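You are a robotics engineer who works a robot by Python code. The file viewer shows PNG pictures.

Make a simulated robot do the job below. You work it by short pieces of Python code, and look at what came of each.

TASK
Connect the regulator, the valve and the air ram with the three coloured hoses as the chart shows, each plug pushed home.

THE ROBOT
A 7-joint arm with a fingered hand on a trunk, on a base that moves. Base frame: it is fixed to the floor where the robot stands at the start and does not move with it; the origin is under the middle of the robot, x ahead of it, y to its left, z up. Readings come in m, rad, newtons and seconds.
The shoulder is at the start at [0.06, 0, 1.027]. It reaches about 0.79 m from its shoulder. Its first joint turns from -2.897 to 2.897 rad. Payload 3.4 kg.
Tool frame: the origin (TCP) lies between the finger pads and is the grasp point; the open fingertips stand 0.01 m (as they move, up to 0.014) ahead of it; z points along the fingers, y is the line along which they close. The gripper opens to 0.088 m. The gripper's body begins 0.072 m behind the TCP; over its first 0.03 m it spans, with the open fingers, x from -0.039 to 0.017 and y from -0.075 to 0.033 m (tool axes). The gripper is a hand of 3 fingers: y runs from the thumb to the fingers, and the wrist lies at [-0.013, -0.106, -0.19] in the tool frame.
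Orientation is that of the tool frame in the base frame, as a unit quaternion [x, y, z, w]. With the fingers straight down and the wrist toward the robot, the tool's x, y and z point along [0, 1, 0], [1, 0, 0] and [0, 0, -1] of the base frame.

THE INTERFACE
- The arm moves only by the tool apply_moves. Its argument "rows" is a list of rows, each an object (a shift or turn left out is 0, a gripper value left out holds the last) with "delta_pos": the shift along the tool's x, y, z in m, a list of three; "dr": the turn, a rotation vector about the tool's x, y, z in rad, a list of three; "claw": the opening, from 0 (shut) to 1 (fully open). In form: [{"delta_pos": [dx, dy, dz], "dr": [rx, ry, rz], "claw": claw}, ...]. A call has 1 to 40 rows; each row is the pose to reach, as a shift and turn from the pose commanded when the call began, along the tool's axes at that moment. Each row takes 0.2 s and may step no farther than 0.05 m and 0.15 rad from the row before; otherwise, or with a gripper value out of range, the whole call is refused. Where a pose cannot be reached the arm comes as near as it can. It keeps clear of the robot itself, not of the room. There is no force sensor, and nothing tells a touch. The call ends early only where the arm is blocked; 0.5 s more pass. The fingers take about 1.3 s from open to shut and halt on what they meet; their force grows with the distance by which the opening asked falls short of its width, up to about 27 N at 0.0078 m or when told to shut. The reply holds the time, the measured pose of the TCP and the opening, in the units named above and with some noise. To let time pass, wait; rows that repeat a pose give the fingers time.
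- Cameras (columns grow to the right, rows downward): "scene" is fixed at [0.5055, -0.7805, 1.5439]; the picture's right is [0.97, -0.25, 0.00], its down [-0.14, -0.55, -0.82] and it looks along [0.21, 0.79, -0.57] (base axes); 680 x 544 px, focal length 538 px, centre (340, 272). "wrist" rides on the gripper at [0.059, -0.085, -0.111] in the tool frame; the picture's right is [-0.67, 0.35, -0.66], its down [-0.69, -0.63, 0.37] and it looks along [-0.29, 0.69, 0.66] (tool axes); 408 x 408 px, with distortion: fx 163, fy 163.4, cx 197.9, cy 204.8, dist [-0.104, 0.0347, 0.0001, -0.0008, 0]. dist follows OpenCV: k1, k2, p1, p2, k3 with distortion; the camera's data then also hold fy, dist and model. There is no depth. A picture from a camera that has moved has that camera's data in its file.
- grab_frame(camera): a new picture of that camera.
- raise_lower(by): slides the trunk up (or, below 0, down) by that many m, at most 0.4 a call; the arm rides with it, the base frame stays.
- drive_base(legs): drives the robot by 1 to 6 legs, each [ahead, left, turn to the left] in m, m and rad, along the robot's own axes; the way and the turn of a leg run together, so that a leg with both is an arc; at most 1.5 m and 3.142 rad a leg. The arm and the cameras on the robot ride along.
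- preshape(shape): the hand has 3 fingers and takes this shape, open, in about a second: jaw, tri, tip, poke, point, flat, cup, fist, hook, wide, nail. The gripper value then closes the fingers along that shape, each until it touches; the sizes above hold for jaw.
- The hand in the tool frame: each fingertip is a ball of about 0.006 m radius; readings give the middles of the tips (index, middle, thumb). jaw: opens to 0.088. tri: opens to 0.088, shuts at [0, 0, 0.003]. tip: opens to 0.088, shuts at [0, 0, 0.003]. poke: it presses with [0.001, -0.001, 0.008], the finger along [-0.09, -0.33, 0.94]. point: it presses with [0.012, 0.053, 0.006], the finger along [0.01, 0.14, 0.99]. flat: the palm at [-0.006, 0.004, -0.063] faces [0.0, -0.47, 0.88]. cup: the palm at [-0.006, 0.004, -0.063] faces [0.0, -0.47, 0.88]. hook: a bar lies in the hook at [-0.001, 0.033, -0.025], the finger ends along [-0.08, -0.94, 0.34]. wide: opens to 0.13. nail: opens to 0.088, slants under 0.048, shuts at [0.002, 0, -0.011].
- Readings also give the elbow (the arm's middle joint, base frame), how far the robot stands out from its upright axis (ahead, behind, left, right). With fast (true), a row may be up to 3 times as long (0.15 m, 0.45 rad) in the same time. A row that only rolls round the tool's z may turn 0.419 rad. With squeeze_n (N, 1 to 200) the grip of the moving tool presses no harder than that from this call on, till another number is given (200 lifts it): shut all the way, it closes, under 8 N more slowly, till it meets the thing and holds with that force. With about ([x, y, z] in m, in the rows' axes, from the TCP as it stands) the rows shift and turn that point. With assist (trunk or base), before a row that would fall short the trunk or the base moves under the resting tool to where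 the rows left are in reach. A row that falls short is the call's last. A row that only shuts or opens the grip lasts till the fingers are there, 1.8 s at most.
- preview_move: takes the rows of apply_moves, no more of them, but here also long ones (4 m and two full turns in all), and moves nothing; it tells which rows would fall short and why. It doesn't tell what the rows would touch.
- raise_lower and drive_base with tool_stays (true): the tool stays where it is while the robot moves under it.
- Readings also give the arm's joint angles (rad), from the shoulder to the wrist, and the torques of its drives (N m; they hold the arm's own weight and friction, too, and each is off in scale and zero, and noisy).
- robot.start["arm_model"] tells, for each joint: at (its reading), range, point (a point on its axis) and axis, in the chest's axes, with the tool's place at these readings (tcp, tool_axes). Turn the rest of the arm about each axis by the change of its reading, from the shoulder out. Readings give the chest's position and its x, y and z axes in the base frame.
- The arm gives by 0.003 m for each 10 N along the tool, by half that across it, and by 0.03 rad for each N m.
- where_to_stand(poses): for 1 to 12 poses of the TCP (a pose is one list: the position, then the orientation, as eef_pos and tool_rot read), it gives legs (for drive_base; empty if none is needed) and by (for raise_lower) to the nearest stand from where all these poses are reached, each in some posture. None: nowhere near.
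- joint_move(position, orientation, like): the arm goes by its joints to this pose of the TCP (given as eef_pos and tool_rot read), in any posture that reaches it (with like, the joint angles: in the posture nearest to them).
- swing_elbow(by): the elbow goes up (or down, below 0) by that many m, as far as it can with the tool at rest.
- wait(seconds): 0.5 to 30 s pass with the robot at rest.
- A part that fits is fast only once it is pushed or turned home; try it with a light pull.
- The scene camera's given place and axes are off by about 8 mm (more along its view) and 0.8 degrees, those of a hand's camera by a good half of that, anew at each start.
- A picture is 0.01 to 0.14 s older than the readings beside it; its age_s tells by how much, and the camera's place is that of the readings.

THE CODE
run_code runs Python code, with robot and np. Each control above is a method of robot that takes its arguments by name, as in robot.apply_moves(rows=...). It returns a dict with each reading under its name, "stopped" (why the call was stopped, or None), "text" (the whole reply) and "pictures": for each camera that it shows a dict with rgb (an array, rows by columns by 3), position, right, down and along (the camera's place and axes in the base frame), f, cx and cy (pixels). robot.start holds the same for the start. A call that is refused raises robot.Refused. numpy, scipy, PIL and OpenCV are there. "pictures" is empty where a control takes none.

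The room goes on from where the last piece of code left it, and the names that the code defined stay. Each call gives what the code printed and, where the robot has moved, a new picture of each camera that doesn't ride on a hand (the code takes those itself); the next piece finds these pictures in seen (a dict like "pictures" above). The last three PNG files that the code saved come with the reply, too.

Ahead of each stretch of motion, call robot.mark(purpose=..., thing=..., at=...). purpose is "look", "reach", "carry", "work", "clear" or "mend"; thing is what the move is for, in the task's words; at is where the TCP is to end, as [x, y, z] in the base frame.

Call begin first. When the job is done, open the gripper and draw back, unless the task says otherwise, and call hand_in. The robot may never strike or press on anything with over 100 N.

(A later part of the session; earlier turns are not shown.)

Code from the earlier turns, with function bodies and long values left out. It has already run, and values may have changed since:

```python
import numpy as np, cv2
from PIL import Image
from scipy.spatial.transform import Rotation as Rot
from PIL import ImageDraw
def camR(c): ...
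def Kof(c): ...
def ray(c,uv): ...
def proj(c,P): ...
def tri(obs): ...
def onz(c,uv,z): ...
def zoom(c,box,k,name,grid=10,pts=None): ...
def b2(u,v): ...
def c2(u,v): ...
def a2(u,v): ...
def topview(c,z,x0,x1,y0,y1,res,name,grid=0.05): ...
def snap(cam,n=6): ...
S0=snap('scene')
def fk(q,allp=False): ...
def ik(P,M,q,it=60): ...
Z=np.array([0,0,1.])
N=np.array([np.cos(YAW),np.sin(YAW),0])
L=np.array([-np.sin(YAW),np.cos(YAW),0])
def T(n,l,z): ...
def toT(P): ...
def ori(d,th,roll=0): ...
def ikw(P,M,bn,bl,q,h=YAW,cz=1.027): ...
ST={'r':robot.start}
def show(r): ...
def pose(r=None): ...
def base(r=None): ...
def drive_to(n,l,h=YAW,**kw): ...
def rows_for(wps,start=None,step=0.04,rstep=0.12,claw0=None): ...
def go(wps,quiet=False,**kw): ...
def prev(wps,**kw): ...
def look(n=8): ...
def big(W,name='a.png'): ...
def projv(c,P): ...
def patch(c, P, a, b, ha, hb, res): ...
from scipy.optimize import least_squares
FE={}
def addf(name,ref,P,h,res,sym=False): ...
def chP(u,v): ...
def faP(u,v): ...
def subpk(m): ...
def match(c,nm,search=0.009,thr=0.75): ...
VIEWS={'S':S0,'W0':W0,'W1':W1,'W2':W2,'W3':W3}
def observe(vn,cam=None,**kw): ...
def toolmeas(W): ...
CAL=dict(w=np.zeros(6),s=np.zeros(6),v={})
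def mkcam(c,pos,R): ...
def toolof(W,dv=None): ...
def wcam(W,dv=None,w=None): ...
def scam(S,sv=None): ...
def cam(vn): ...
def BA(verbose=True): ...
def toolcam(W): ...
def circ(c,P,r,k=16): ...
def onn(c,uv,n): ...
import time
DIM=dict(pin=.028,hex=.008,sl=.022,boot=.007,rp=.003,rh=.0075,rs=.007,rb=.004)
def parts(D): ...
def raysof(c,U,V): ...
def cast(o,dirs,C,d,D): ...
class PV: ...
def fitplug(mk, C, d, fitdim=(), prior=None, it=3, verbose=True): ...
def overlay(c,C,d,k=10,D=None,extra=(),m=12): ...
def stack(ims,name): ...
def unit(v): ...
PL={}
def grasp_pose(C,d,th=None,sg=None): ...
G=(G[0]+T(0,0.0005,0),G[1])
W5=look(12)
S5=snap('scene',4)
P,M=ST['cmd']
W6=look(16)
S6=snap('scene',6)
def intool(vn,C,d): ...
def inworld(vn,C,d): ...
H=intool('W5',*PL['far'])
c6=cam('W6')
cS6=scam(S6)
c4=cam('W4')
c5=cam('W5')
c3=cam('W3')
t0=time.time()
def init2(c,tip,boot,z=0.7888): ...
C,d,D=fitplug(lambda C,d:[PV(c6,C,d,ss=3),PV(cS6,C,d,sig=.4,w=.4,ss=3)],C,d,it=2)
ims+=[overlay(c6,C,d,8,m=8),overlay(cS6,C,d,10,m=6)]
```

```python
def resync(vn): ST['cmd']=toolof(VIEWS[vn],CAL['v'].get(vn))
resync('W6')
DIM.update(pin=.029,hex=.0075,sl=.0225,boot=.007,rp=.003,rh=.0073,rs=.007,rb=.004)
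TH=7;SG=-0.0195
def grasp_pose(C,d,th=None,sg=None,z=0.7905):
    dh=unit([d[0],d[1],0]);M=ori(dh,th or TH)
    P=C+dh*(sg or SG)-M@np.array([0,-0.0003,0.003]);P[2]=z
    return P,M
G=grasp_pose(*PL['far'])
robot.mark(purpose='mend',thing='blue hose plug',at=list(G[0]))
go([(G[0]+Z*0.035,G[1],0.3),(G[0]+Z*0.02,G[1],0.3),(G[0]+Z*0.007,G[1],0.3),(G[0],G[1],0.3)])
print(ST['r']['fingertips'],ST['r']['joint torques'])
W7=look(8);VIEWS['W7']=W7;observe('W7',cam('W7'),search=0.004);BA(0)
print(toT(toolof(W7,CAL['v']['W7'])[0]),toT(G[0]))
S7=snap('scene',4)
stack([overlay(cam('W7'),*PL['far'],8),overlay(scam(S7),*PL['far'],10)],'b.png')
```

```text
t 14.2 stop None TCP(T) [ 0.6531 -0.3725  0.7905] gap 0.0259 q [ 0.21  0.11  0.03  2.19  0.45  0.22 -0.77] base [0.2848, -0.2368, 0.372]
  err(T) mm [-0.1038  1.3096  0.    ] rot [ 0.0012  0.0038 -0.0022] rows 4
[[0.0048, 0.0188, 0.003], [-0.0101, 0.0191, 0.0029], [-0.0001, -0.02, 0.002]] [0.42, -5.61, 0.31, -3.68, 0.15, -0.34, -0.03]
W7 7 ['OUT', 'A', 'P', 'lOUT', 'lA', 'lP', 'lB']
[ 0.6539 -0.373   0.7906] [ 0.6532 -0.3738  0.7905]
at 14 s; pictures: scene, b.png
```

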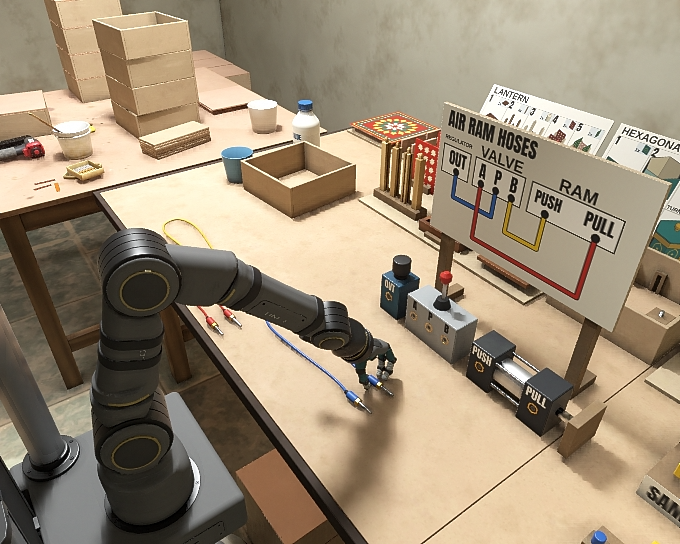

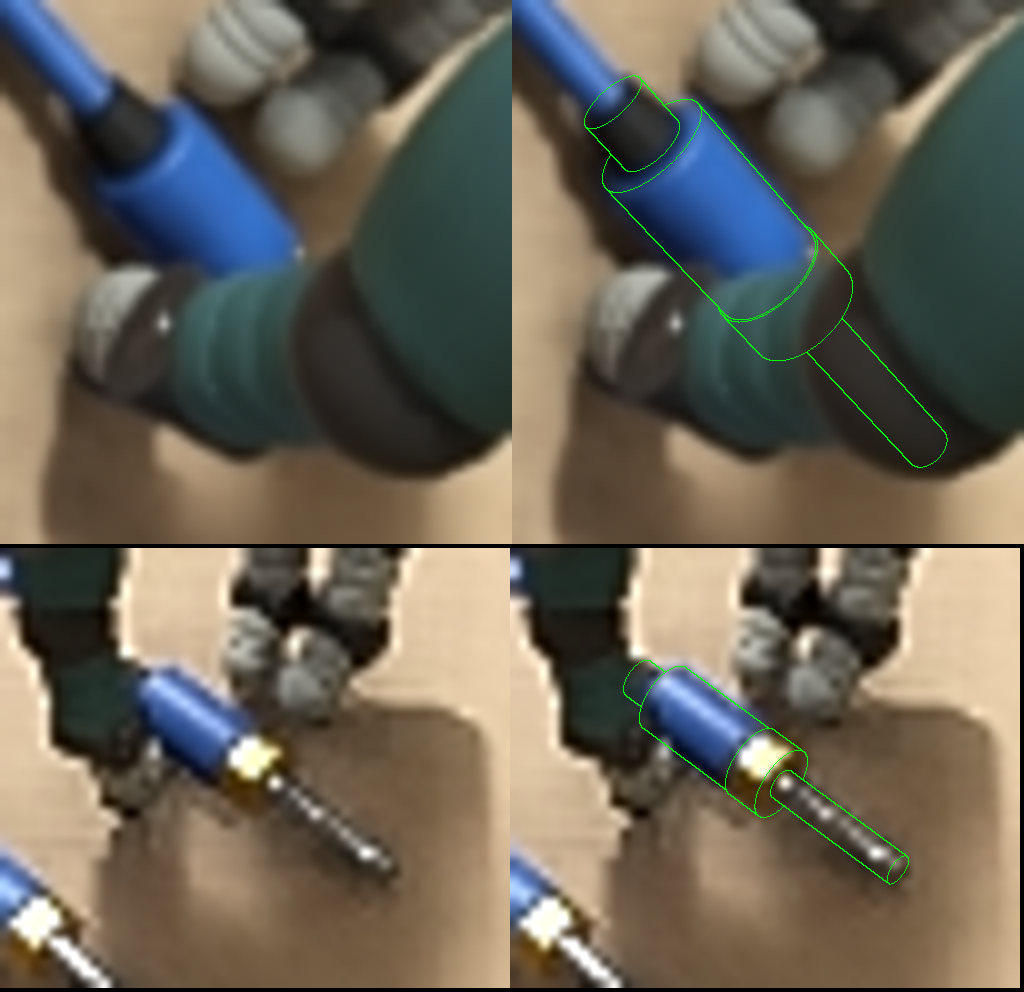

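```python
P,M=ST['cmd']
go([(P-Z*0.0008,M,0.3),(P-Z*0.0008,M,0.0)],squeeze_n=16)
print(ST['r']['fingertips'],ST['r']['joint torques'])
W8=look(12);VIEWS['W8']=W8;observe('W8',cam('W8'),search=0.004);BA(0)
print(toT(toolof(W8,CAL['v']['W8'])[0]))
S8=snap('scene',4)
print(intool('W8',*PL['far']))
stack([overlay(cam('W8'),*PL['far'],8),overlay(scam(S8),*PL['far'],10)],'b.png')
```

```text
t 15.8 stop None TCP(T) [ 0.6533 -0.372   0.7905] gap 0.0109 q [ 0.22  0.11  0.03  2.19  0.46  0.21 -0.78] base [0.2848, -0.2368, 0.372]
  err(T) mm [0.0762 1.7761 0.8   ] rot [ 0.0034 -0.0023 -0.0046] rows 2
[[0.006, 0.0089, 0.0034], [-0.0089, 0.0115, 0.0021], [-0.0001, -0.0111, 0.0018]] [-0.08, -4.73, 0.45, -3.0, 0.04, 0.15, 0.01]
W8 7 ['OUT', 'A', 'P', 'lOUT', 'lA', 'lP', 'lB']
[ 0.6537 -0.3723  0.7906]
(array([-0.0207, -0.0009,  0.0059]), array([-0.9919,  0.0046,  0.1268]))
at 16 s; pictures: scene, b.png
```

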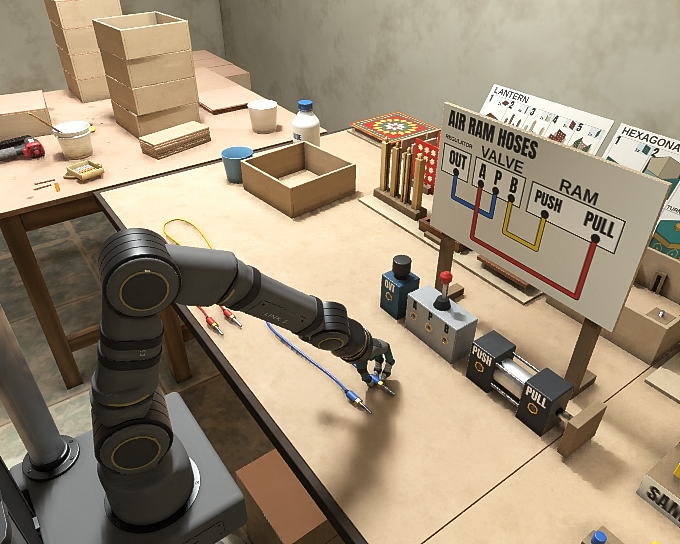

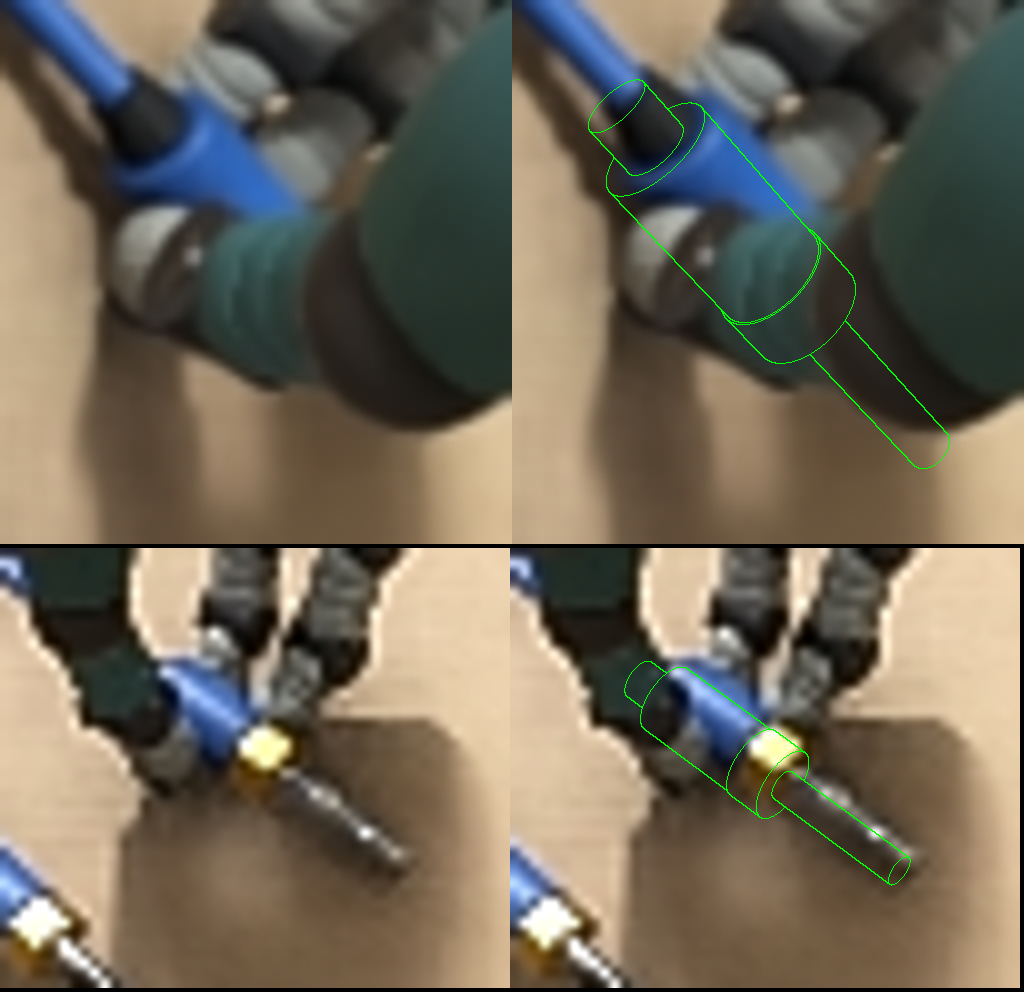

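```python
robot.mark(purpose='carry',thing='blue hose plug to regulator OUT',at=list(T(.79,-.2305,.832)))
P,M=ST['cmd'];H=intool('W8',*PL['far']);H=(H[0]+np.array([0,0.001,-0.002]),H[1])
go([(P+Z*0.015,M,0,0.015),(P+T(0.005,0.01,0.05),M,0)])
W9=look(16);VIEWS['W9']=W9;observe('W9',cam('W9'),search=0.004);BA(0)
print(W9['r']['fingertips'])
S9=snap('scene',6)
big(W9)
stack([overlay(cam('W9'),*inworld('W9',*H),9),overlay(scam(S9),*inworld('W9',*H),11)],'b.png')
```

```text
t 17.7 stop None TCP(T) [ 0.6586 -0.3612  0.8411] gap 0.01 q [ 0.14  0.02 -0.01  2.11  0.21  0.37 -0.5 ] base [0.2848, -0.2368, 0.372]
  err(T) mm [0.4224 2.5756 1.4   ] rot [-0.0007 -0.0004 -0.0047] rows 3
W9 8 ['rl', 'OUT', 'A', 'P', 'lOUT', 'lA', 'lP', 'PULL']
[[0.0062, 0.0091, 0.0042], [-0.0089, 0.0115, 0.0021], [-0.0001, -0.0111, 0.0018]]
at 18 s; pictures: scene, a.png, b.png
```

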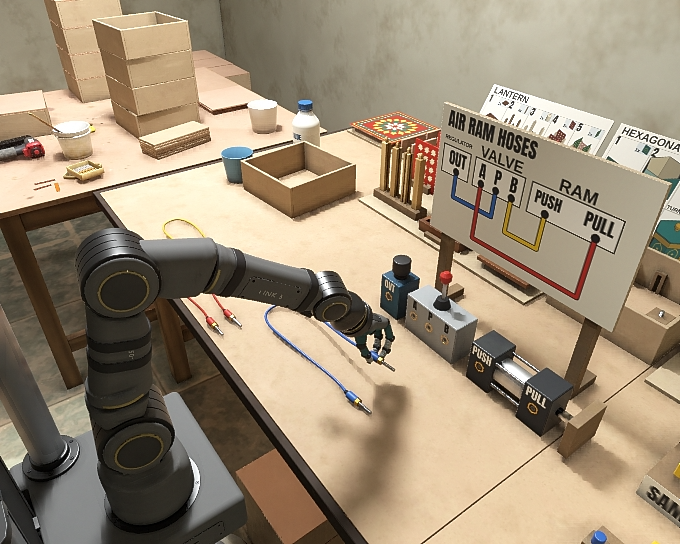

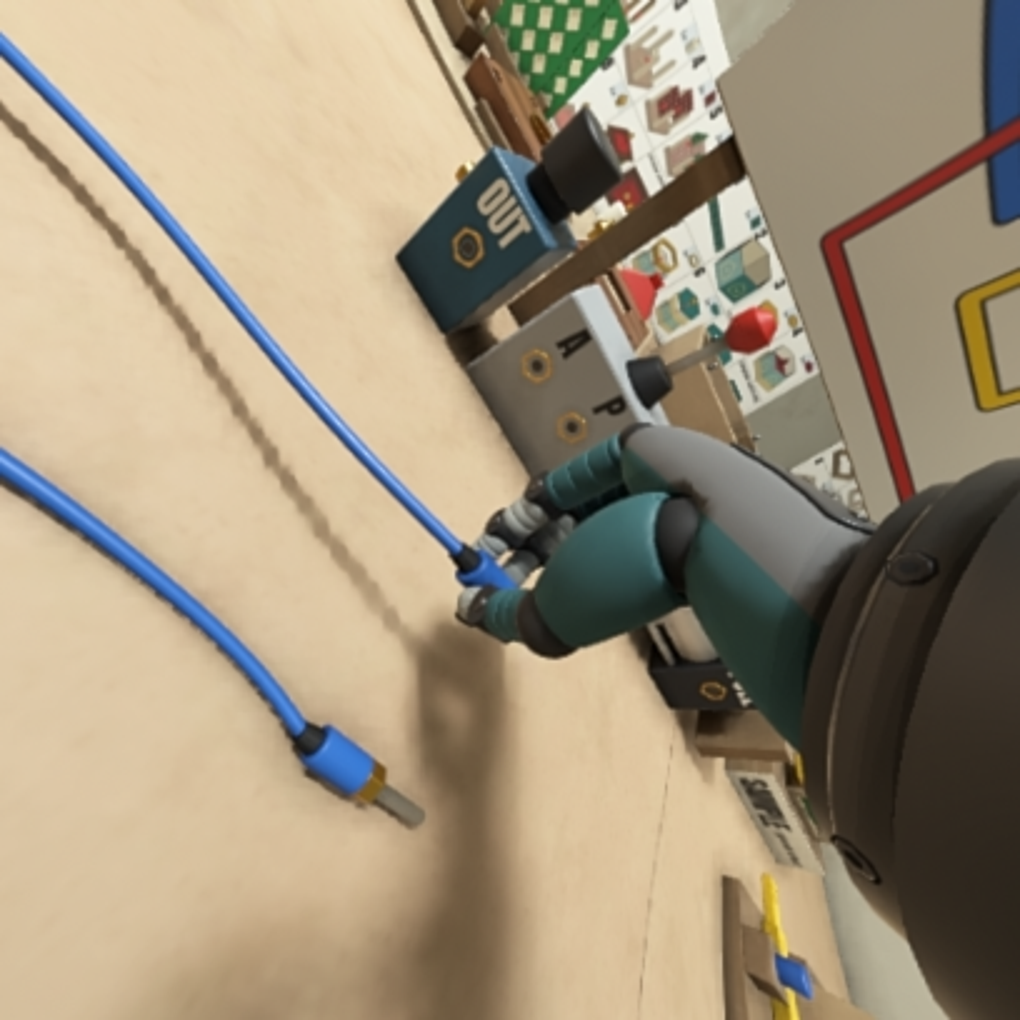

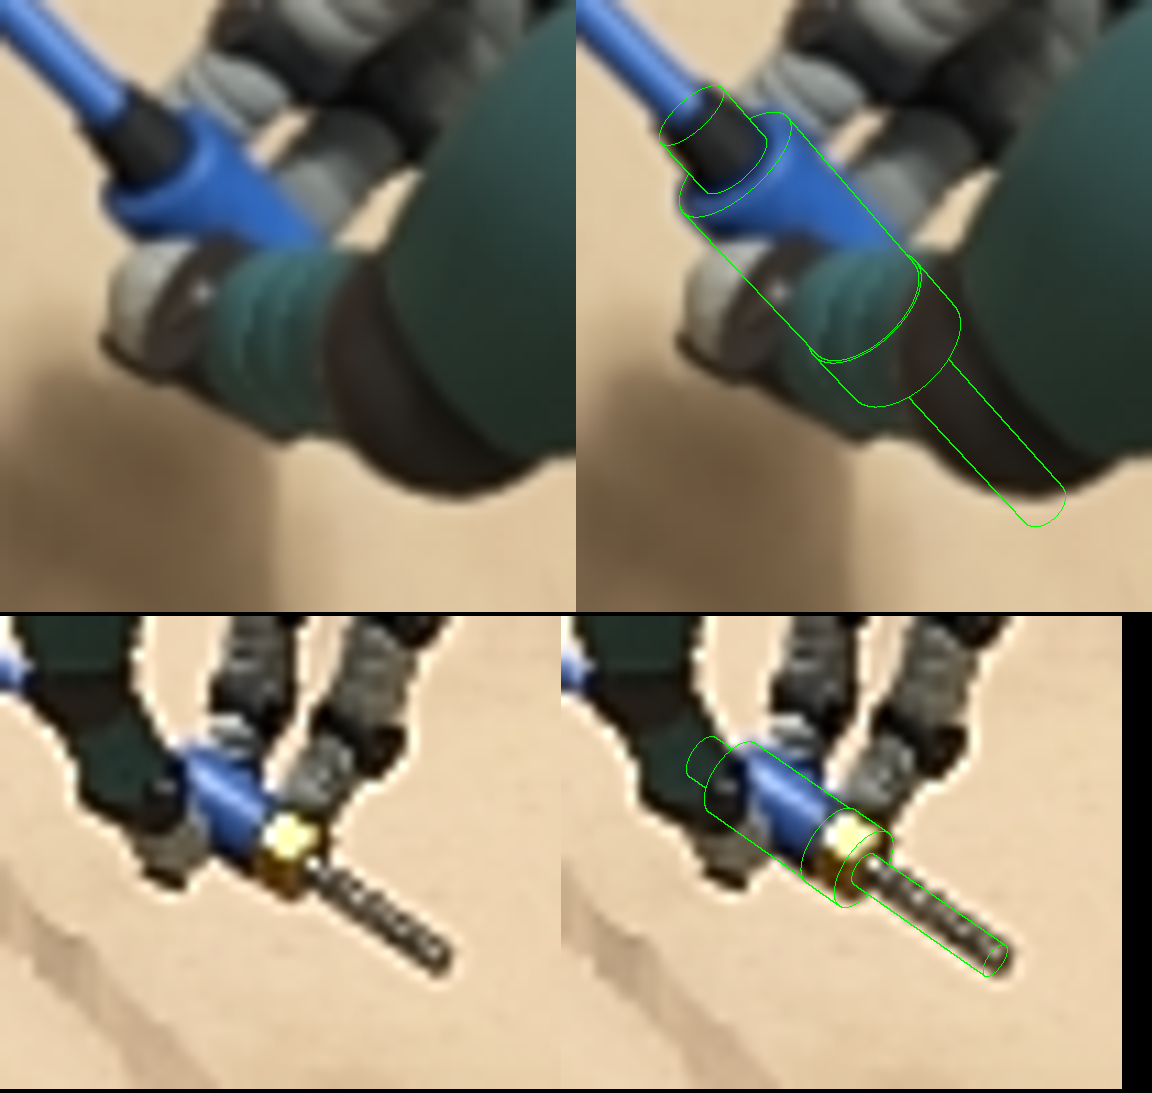

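```python
cS=cam('S')
P,e=tri([(cS,(401.3,259.3)),(cam('W2'),c2(340,325)),(cam('W1'),c2(297,392))]);print('knob',toT(P),e,9.1*((P-cS['position'])@cS['along'])/cS['f'])
P,e=tri([(cS,(445.6,276.7)),(cam('W2'),c2(443,401)),(cam('W1'),c2(387,456)),(cam('W9'),c2(751,329))]);print('ball',toT(P),e)
def port(nm): return FE[nm]['P'].copy()
def tool_for(C,d,H,roll=0):
    # tool pose that puts the held plug (H in tool frame) at C along d
    M0=ori(d,TH,roll);a=M0@H[1]
    ax=np.cross(a,d);M=Rot.from_rotvec(ax/np.linalg.norm(ax)*np.arcsin(np.linalg.norm(ax))).as_matrix()@M0 if np.linalg.norm(ax)>1e-9 else M0
    return C-M@H[0],M
def ydir(a): a=np.radians(a);return np.cos(a)*N+np.sin(a)*L
for roll in(0,-35):
    prev([tool_for(T(.70,-.33,.85),ydir(-45),H,roll/2),tool_for(port('OUT')-N*.05,N,H,roll),tool_for(port('OUT')+N*.004,N,H,roll)])
    P,M=tool_for(port('OUT')+N*.004,N,H,roll);r=ST['r']
    q,e=ik(np.array(r['chest axes'])@(P-r['chest position']),np.array(r['chest axes'])@M,r['joint angles']);print(q,e)
print(r['chest position'])
```

```text
knob [ 0.8362 -0.2315  0.913 ] [0.0012 0.0019 0.0022] 0.0190736731564866
ball [ 0.8394 -0.3543  0.9398] [0.0002 0.0004 0.0002 0.0002]
every row is in reach
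fingertips at the last pose, as now bent (base frame): [[0.813, 0.078, 0.826], [0.825, 0.086, 0.829], [0.825, 0.061, 0.828]]
[ 0.1215  0.9506  0.2098  0.7749  0.49    1.3342 -1.7062] 7.846894032073411e-05
every row is in reach
fingertips at the last pose, as now bent (base frame): [[0.814, 0.075, 0.821], [0.826, 0.084, 0.822], [0.825, 0.063, 0.835]]
[-0.1564  1.0821  0.1742  0.4513 -0.1413  1.5033 -1.4041] 3.285668672267081e-05
[0.2797, -0.2356, 0.9063]
at 18 s; pictures: scene
```

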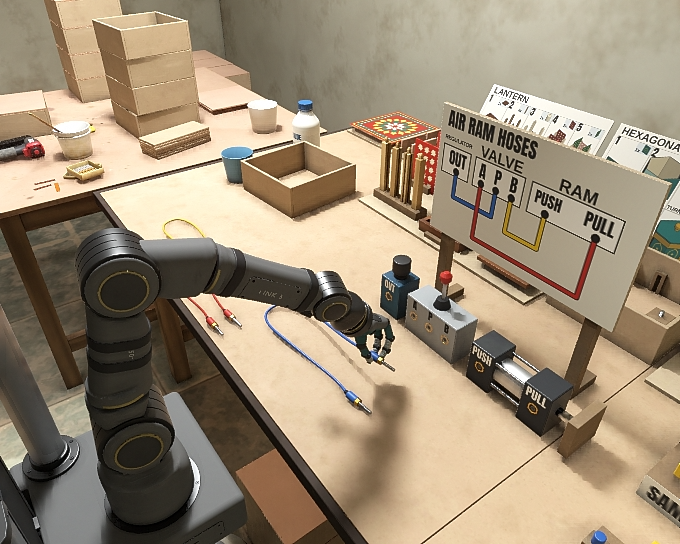

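```python
resync('W9')
def shot(name,n=12):
    W=look(n);VIEWS[name]=W;observe(name,cam(name),search=0.004);BA(0)
    W['S']=snap('scene',6);W['cmd']=ST['cmd']
    P,M=toolof(W,CAL['v'][name])
    print(' off mm',toT(P-ST['cmd'][0])*1000,'rot',toT(Rot.from_matrix(M@ST['cmd'][1].T).as_rotvec()),'tips',W['r']['fingertips'],'tq',W['r']['joint torques'])
    return W
def both(name,H,k1=8,k2=11,extra=()):
    stack([overlay(cam(name),*inworld(name,*H),k1,extra=extra),overlay(scam(VIEWS[name]['S']),*inworld(name,*H),k2,extra=extra)],'b.png')
W9['S']=S9
go([tool_for(T(.715,-.30,.845),ydir(-40),H,-28)],step=0.03,rstep=0.1)
W10=shot('W10');big(W10);both('W10',H)
```

```text
t 20.0 stop None TCP(T) [ 0.6995 -0.2852  0.8459] gap 0.009 q [ 0.    0.46  0.11  1.43 -0.01  1.07 -0.84] base [0.2848, -0.2368, 0.372]
  err(T) mm [ 0.2625  0.8944 -0.1475] rot [ 0.0044 -0.0025  0.0024] rows 9
W10 6 ['P', 'B', 'lA', 'lP', 'lB', 'PUSH']
 off mm [-0.5521  0.3317 -0.3805] rot [ 0.0049 -0.0025  0.0027] tips [[0.0074, 0.0094, 0.0028], [-0.0104, 0.0101, 0.0017], [0.0013, -0.0119, 0.0019]] tq [0.35, -8.94, 0.75, -4.76, 0.22, -0.02, -0.04]
at 22 s; pictures: scene, a.png, b.png
```

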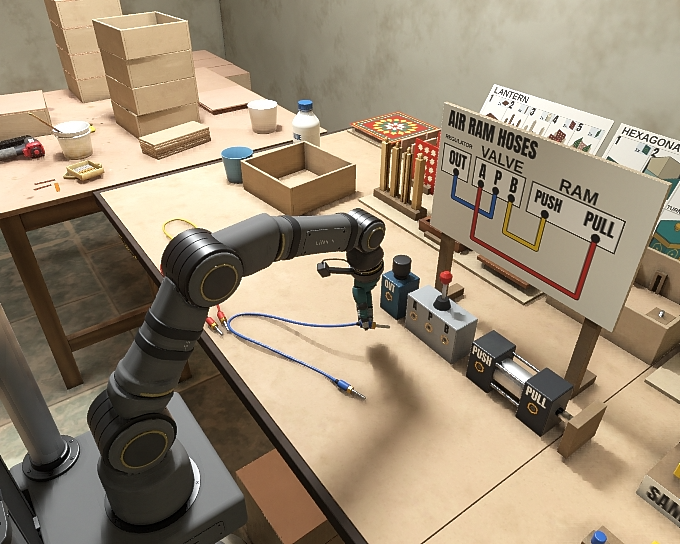

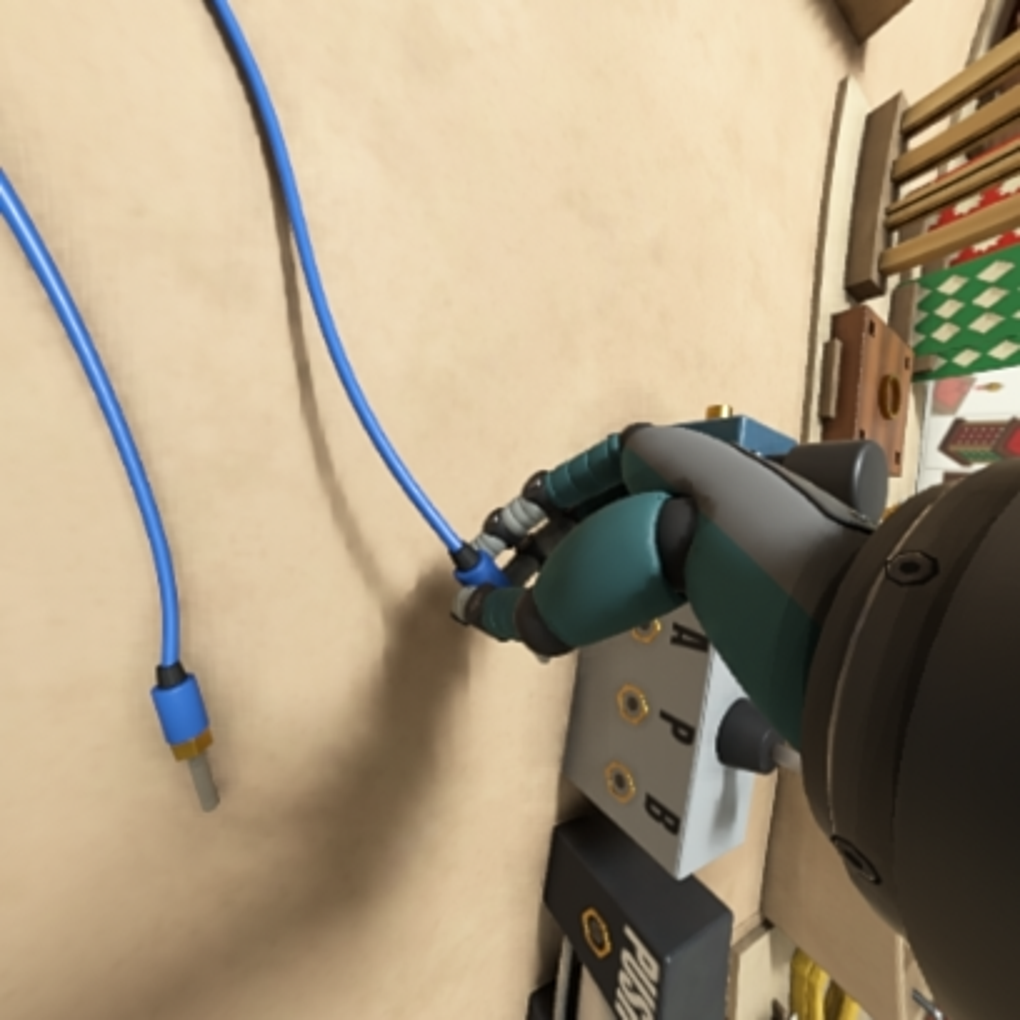

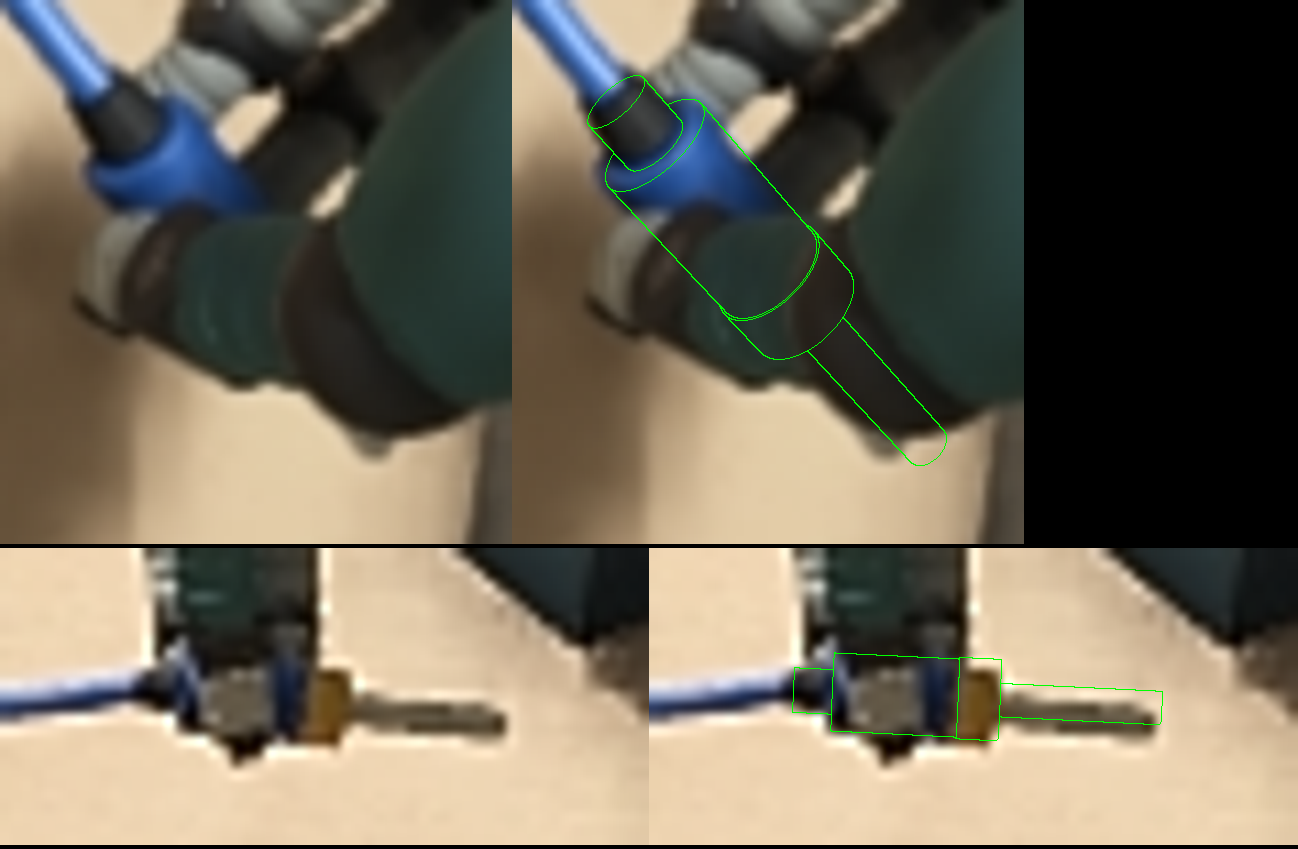

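```python
c=scam(W10['S'])
def topT(c,name,n0=.40,n1=.85,l0=-.65,l1=.5,res=.001,z=.785):
    im=Image.fromarray(patch(c,T((n0+n1)/2,(l0+l1)/2,z),-L,-N,(l1-l0)/2,(n1-n0)/2,res));d=ImageDraw.Draw(im);g=.05 if res>.0004 else .02
    for n in np.arange(np.ceil(n0/g)*g,n1,g):
        d.text((2,(n1-n)/res-5),'%.2f'%n,fill=(255,0,255))
        for l in np.arange(np.ceil(l0/g)*g,l1,g):
            x,y=(l1-l)/res,(n1-n)/res;d.line([x-2,y,x+2,y],fill=(255,0,255));d.line([x,y-2,x,y+2],fill=(255,0,255))
    for l in np.arange(np.ceil(l0/g)*g,l1,g): d.text(((l1-l)/res-10,2),'%.2f'%l,fill=(255,0,255))
    if name: im.save(name)
    return np.array(im)
stack([topT(scam(S0),None),topT(c,None)],'a.png')
zoom(c,(180,285,400,410),5,'b.png')
```

```text
at 22 s; pictures: a.png, b.png
```

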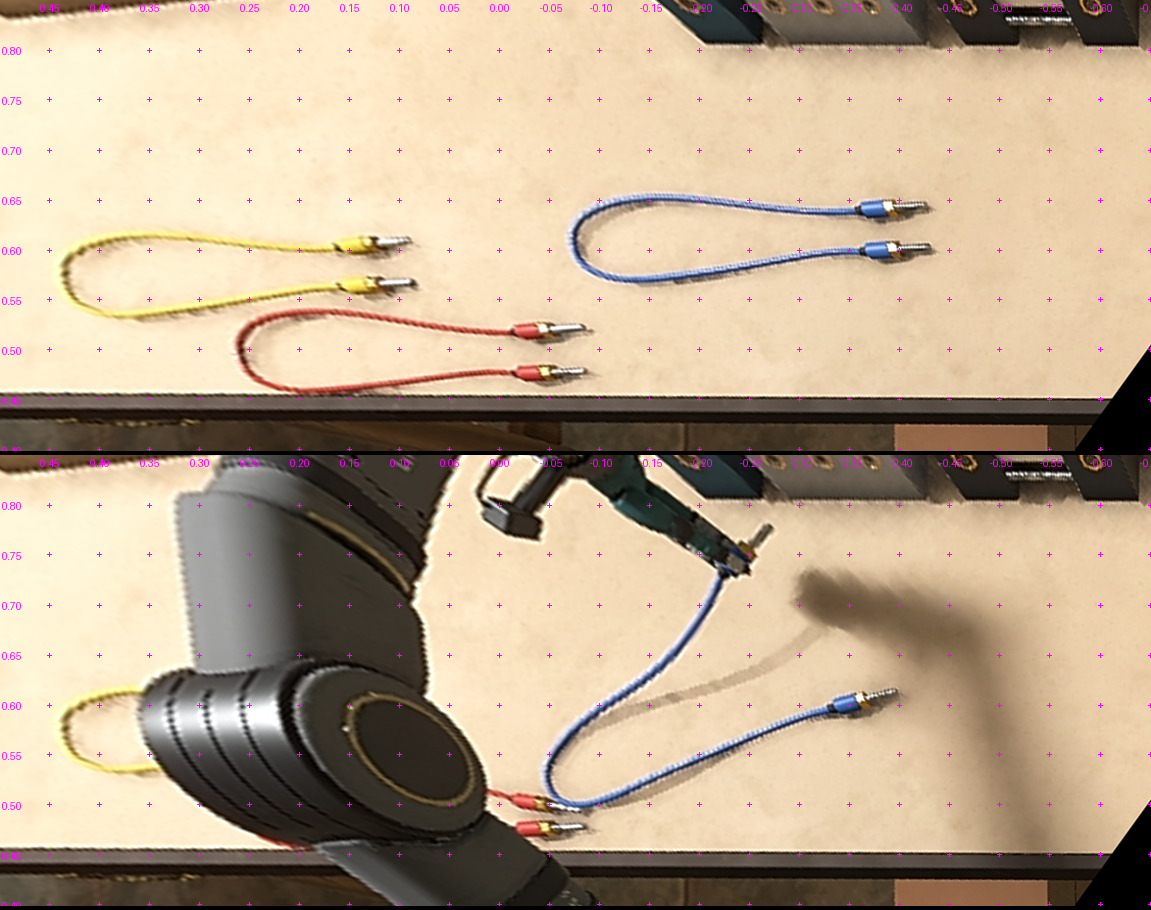

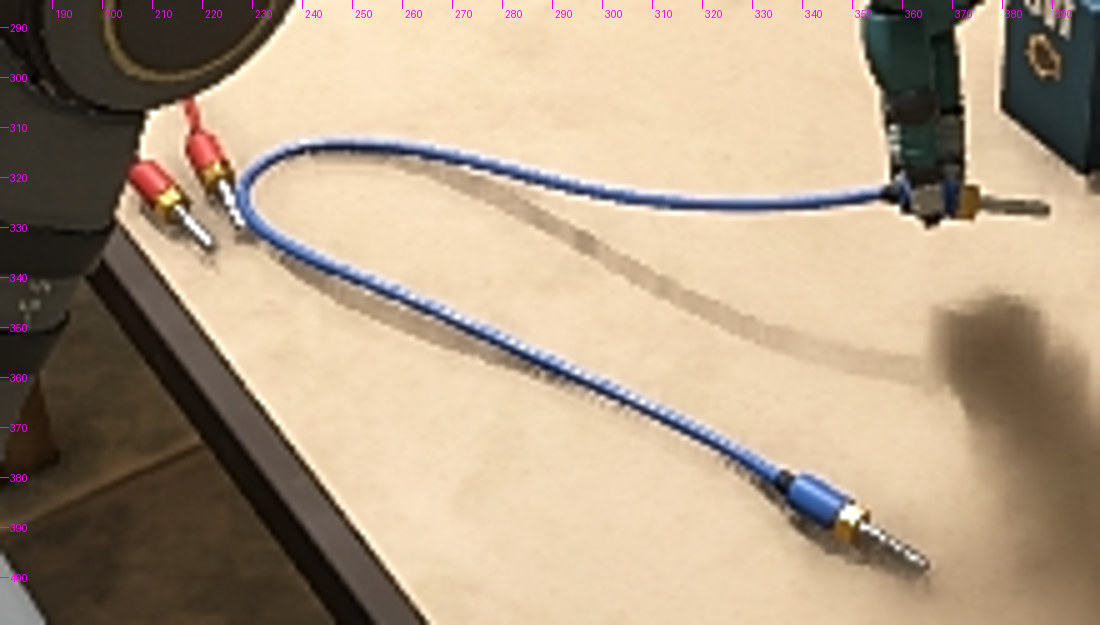

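```python
SC=lambda name: scam(VIEWS[name]['S'])
def fitpts(name,pts,H0,w0=(.003,.15)):
    # pts: (camera 's'/'w', s along the plug from collar face, pixel, sigma)
    P,M=toolof(VIEWS[name],CAL['v'][name]);cs={'s':SC(name),'w':cam(name)}
    def un(x): return H0[0]+x[:3],unit(H0[1]+np.array([0,x[3],x[4]]))
    def f(x):
        C,d=un(x);return np.concatenate([(projv(cs[c],P+M@(C+d*s_))-np.array(uv))/sg for c,s_,uv,sg in pts]+[x[:3]/w0[0],x[3:]/w0[1]])
    sol=least_squares(f,np.zeros(5),x_scale=[1e-3]*3+[.03]*2);print('res',sol.fun.round(1));return un(sol.x)
def ovxy(c,C,d,k,X,Y,m=12):
    e=projv(c,np.array([C+d*DIM['pin'],C-d*.037]));x0,y0=np.floor(e.min(0)-m).astype(int)
    return (x0+X/k-.5,y0+Y/k-.5)
Cw=inworld('W10',*H);w_=lambda X,Y:ovxy(cam('W10'),*Cw,8,X,Y);s_=lambda X,Y:ovxy(SC('W10'),*Cw,11,X,Y-548)
H=fitpts('W10',[('s',.029,s_(505,722),.3),('s',0,s_(350,708),.3),('s',-.037,s_(135,690),.5),('w',.028,w_(372,438),.6),('w',-.037,w_(97,90),.4),('w',-.03,w_(135,145),.5)],H)
print(H,'axis at thumb',H[0]+H[1]*(-H[0][0]/H[1][0]))
both('W10',H)
resync('W10')
RO=-28
go([tool_for(T(.745,-.315,.843),ydir(-32),H,RO),tool_for(T(.758,-.31,.838),ydir(-8),H,RO),tool_for(T(.762,-.275,.833),N,H,RO),tool_for(port('OUT')-N*.044,N,H,RO)],step=0.02,rstep=0.1)
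W11=shot('W11');big(W11);both('W11',H,extra=[port('OUT')])
```

```text
res [-0.2  1.4 -2.   0.6  0.6 -0.2  2.5  0.5  0.4  1.4 -0.2 -1.7  0.4 -0.1  0.6 -0.   0.4]
(array([-0.0193, -0.0002,  0.0056]), array([-0.9838, -0.0025,  0.1794])) axis at thumb [ 0.     -0.0001  0.0021]
t 25.9 stop None TCP(T) [ 0.7434 -0.2276  0.8307] gap 0.0091 q [-0.    0.66  0.28  1.18 -0.05  1.14 -1.44] base [0.2848, -0.2368, 0.372]
  err(T) mm [-0.4355  1.1033 -0.4221] rot [-0.008   0.0018 -0.0039] rows 12
W11 4 ['OUT', 'A', 'lOUT', 'lA']
 off mm [-1.0539  0.382  -0.9906] rot [-0.0069  0.0025 -0.004 ] tips [[0.0063, 0.0085, 0.0027], [-0.0087, 0.0098, 0.0015], [0.0012, -0.0114, 0.0024]] tq [0.42, -10.51, 0.96, -4.78, 0.16, -0.01, -0.04]
at 26 s; pictures: scene, a.png, b.png
```

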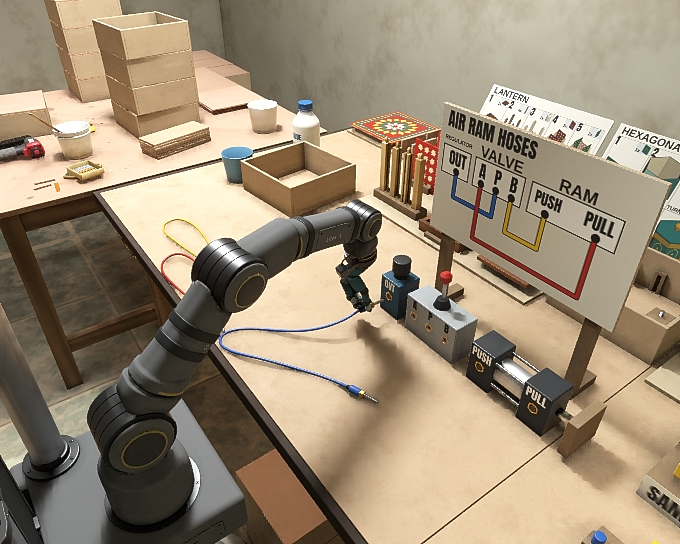

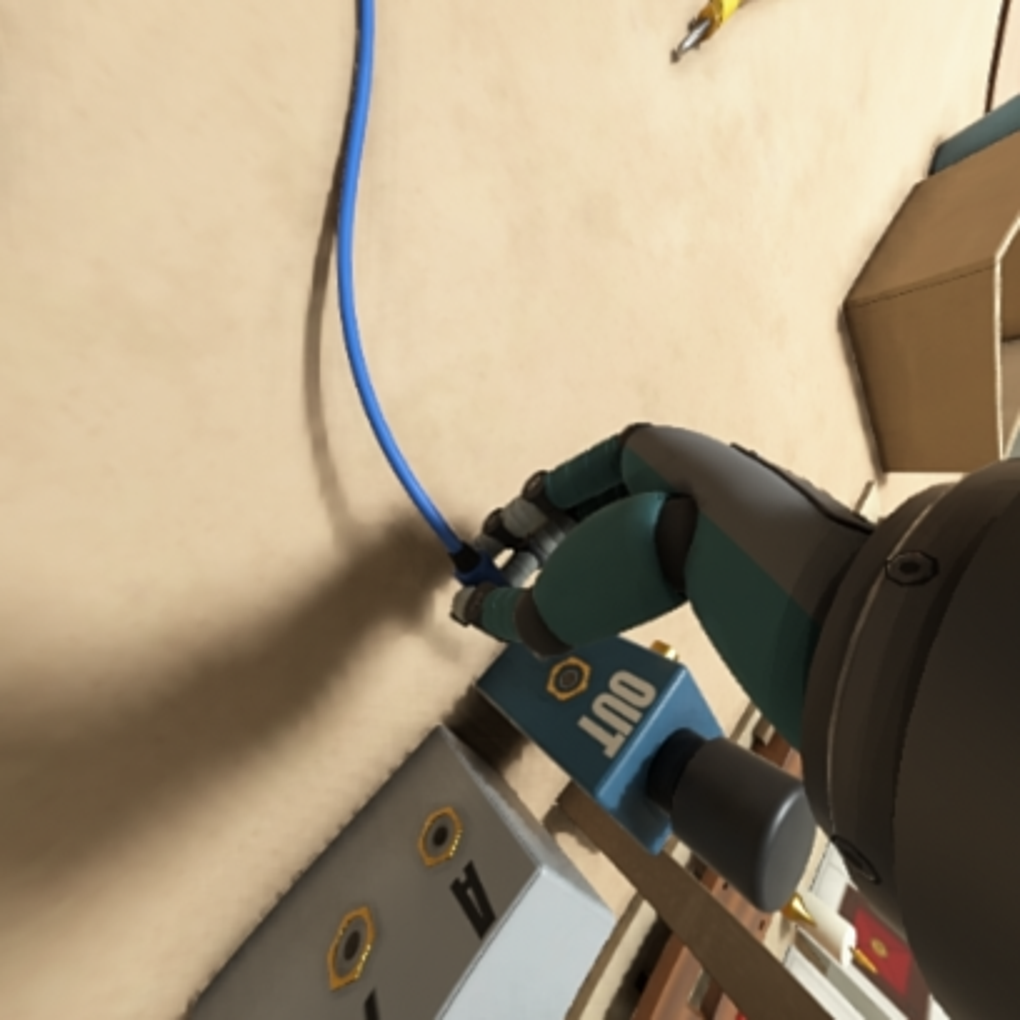

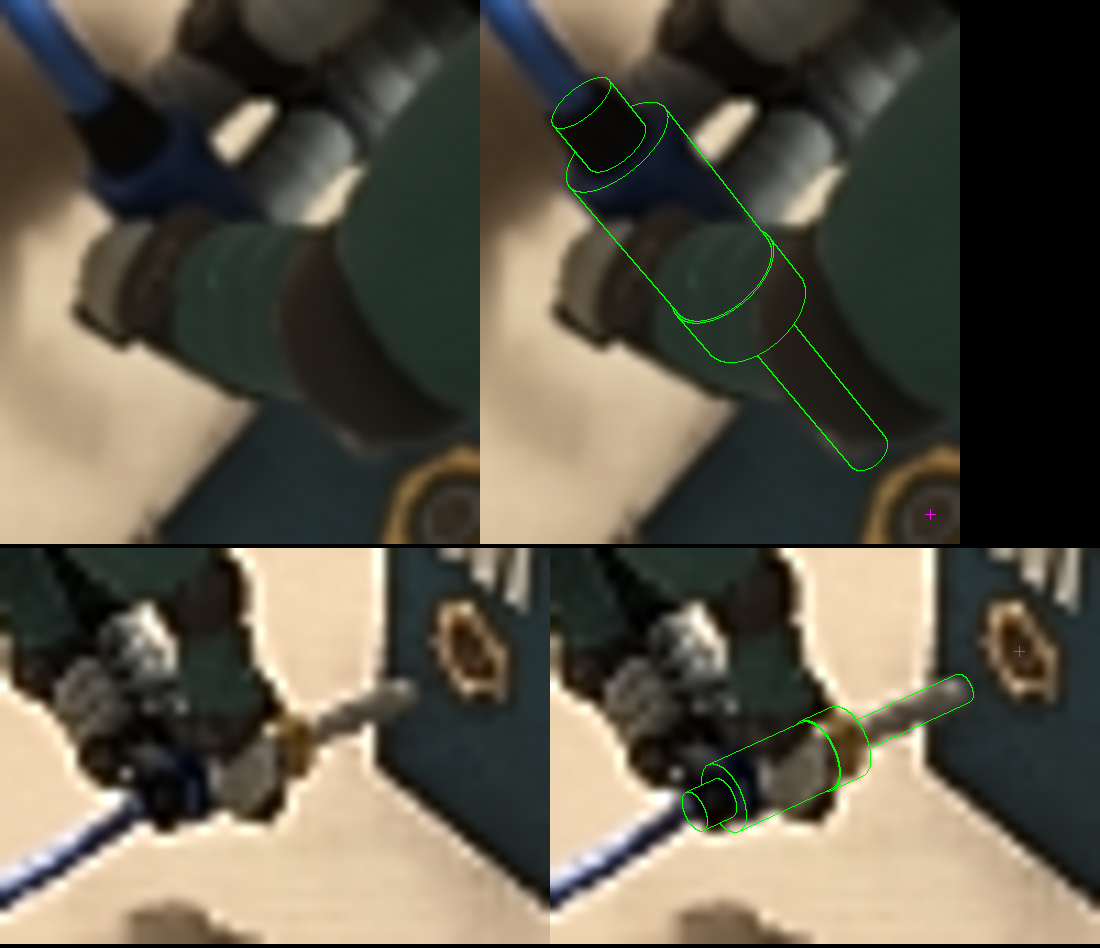

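```python
def axview(c,P,d=None,a0=-.088,a1=.014,hb=.014,res=.0001,gam=.6):
    d=N if d is None else d
    v=c['position']-P;v=unit(v-d*(v@d));b=np.cross(v,d)
    if b@Z>0 and abs(b@Z)>.3: b=-b
    im=patch(c,P+d*(a0+a1)/2,d,b,(a1-a0)/2,hb,res);im=(255*(im/255.)**gam).astype('u1')
    im=Image.fromarray(im);D=ImageDraw.Draw(im);Hh=im.size[1];cy=(Hh-1)/2
    for s_ in np.arange(np.ceil(a0/.005)*.005,a1,.005):
        x=(s_-a0)/res
        for o in(-.003,0,.003): D.line([x-3,cy+o/res,x+3,cy+o/res],fill=(0,255,0) if o==0 else (255,0,255))
        D.line([x,0,x,6],fill=(255,0,255));D.text((x-8,8),'%d'%round(s_*1000),fill=(255,0,255))
    D.text((4,Hh-14),'down = %s'%toT(b).round(2),fill=(255,0,0))
    return np.array(im),b
def axes2(name,pn,**kw):
    a,b1=axview(cam(name),port(pn),**kw);b,b2_=axview(SC(name),port(pn),**kw);stack([a,b],'a.png');print('w down',toT(b1),'s down',toT(b2_));return b1,b2_
BA(2)
axes2('W11','OUT')
C,d=inworld('W11',*H);print('model tip',toT(C+d*.029-port('OUT'))*1000,toT(d))
```

```text
mount [-0.0006 -0.0023  0.0001  0.0049  0.0008 -0.0024] sd [0.0004 0.0004 0.0006 0.001  0.0009 0.0023]
scene [-0.0092 -0.0053 -0.0005 -0.0061 -0.0035 -0.0021]
W9 8 med 0.03 [] [ 0.1077  0.1873 -0.5125  0.6614  1.3424  0.9034]
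W10 6 med 0.04 [] [ 0.0092  0.0962 -0.217   0.0407  0.179   0.4147]
W11 4 med 0.13 [] [ 0.4928 -0.4808 -0.2609  0.3213  0.0323 -0.488 ]
OUT [ 0.8067 -0.2289  0.8302]
A [ 0.8065 -0.3088  0.8302]
P [ 0.8065 -0.3538  0.8302]
B [ 0.8063 -0.3986  0.8303]
PUSH [ 0.8057 -0.4888  0.8302]
PULL [ 0.8054 -0.6087  0.8303]
w down [-0.      0.9747  0.2235] s down [-0.     -0.7223 -0.6915]
model tip [-14.8832  -0.6552  -1.9158] [ 1.     -0.004  -0.0025]
at 26 s; pictures: a.png
```

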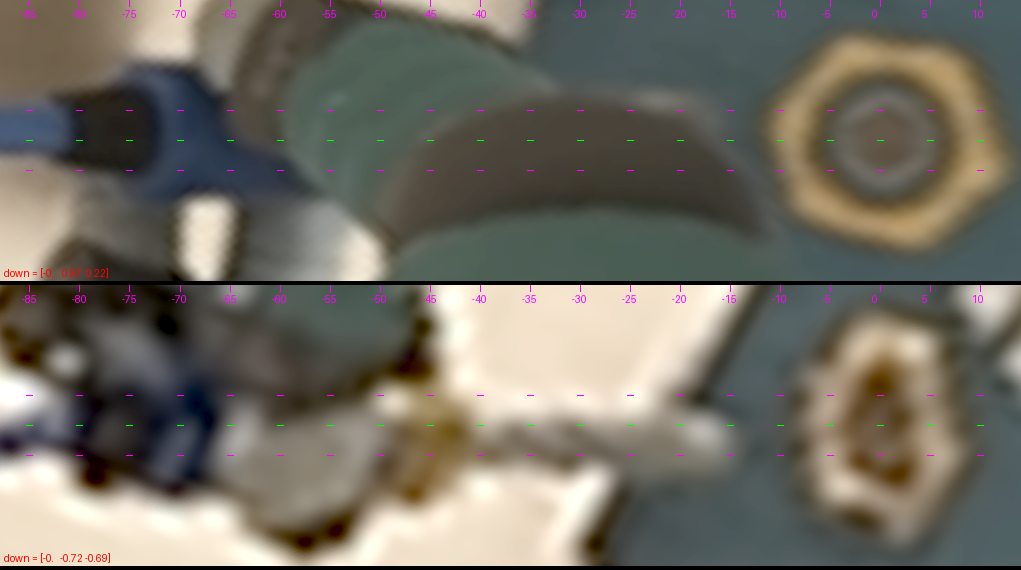

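```python
def offs(name,pn,w,s_):
    b1=axview(cam(name),port(pn))[1];b2_=axview(SC(name),port(pn))[1]
    x=np.linalg.solve(np.array([[b1@L,b1@Z],[b2_@L,b2_@Z]]),np.array([w,s_])/1000);return x[0]*L+x[1]*Z
def setH(name,pn,stip,tip,rear,srear=None):
    t=port(pn)+N*stip/1000+offs(name,pn,*tip);r_=port(pn)+N*(stip/1000-.06)+offs(name,pn,*rear)
    d=unit(t-r_);C=t-d*DIM['pin'];print('tip',toT(t-port(pn))*1000,'dir',toT(d));return intool(name,C,d)
H=setH('W11','OUT',-14.8,(-1.85,2.0),(-1.1,1.8));print(H)
resync('W11')
robot.mark(purpose='work',thing='blue hose plug into regulator OUT',at=list(tool_for(port('OUT'),N,H,RO)[0]))
go([tool_for(port('OUT')-N*.032,N,H,RO)],step=0.006)
W12=shot('W12');axes2('W12','OUT',a0=-.078,a1=.02)
C,d=inworld('W12',*H);print('model tip',toT(C+d*.029-port('OUT'))*1000,toT(d))
```

```text
tip [-14.8     -1.6237  -1.1961] dir [ 0.9998 -0.0154  0.0113]
(array([-0.0194, -0.0009,  0.0056]), array([-0.9848, -0.019 ,  0.1727]))
t 26.9 stop None TCP(T) [ 0.7542 -0.2282  0.8342] gap 0.0091 q [-0.01  0.73  0.28  1.06 -0.05  1.21 -1.46] base [0.2848, -0.2368, 0.372]
  err(T) mm [-0.3705 -0.7668  2.3093] rot [0.0028 0.0006 0.0007] rows 2
W12 3 ['A', 'lOUT', 'lA']
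 off mm [-0.5343 -0.285   1.8682] rot [0.0033 0.0023 0.0009] tips [[0.0063, 0.0085, 0.0027], [-0.0087, 0.0098, 0.0015], [0.0012, -0.0114, 0.0024]] tq [0.06, -10.71, 1.04, -4.91, 0.09, -0.02, -0.04]
w down [0.     0.9727 0.2319] s down [-0.     -0.722  -0.6919]
model tip [-3.3278 -0.342   1.6523] [ 1.      0.0009 -0.0023]
at 27 s; pictures: scene, a.png
```

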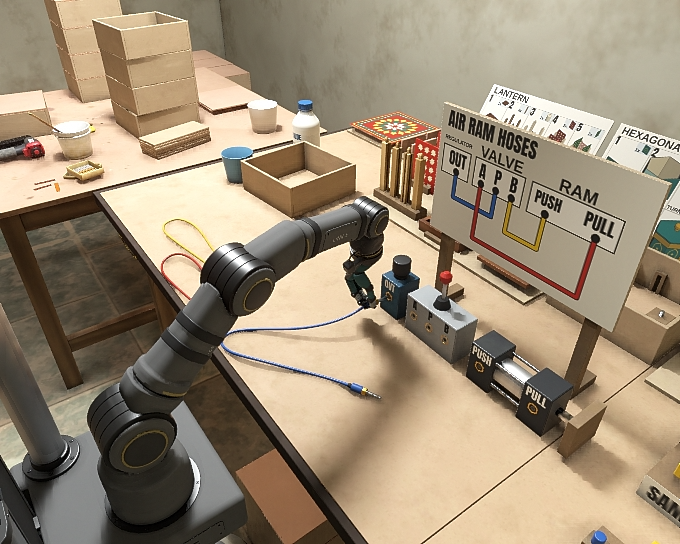

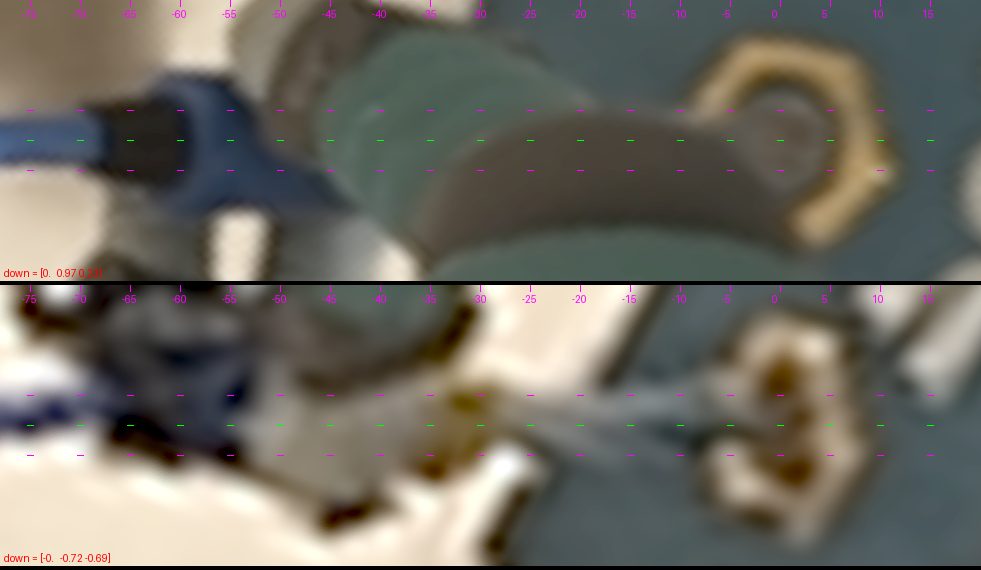

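```python
P,M=ST['cmd']
go([(P+T(.001,.0003,-.0013),M),(P+T(.003,.0003,-.0013),M),(P+T(.009,.0003,-.0013),M)],step=0.003)
W13=shot('W13');axes2('W13','OUT',a0=-.07,a1=.02)
def mtip(name,pn):
    C,d=inworld(name,*H);print('model tip',toT(C+d*.029-port(pn))*1000,toT(d))
mtip('W13','OUT');both('W13',H)
```

```text
t 28.3 stop None TCP(T) [ 0.7643 -0.2288  0.8321] gap 0.0091 q [-0.02  0.78  0.28  0.99 -0.06  1.24 -1.46] base [0.2848, -0.2368, 0.372]
  err(T) mm [ 0.7018 -1.6306  1.5093] rot [0.0028 0.0006 0.0007] rows 5
W13 3 ['A', 'lOUT', 'lA']
 off mm [-0.1966 -1.2987  1.1055] rot [0.0027 0.0012 0.0011] tips [[0.0063, 0.0085, 0.0027], [-0.0087, 0.0098, 0.0015], [0.0012, -0.0114, 0.0024]] tq [0.34, -10.68, 0.83, -4.75, 0.05, -0.09, -0.07]
w down [-0.      0.9708  0.24  ] s down [-0.     -0.722  -0.6919]
model tip [ 6.0175 -1.0467 -0.3548] [ 1.      0.0011 -0.0012]
at 28 s; pictures: scene, a.png, b.png
```

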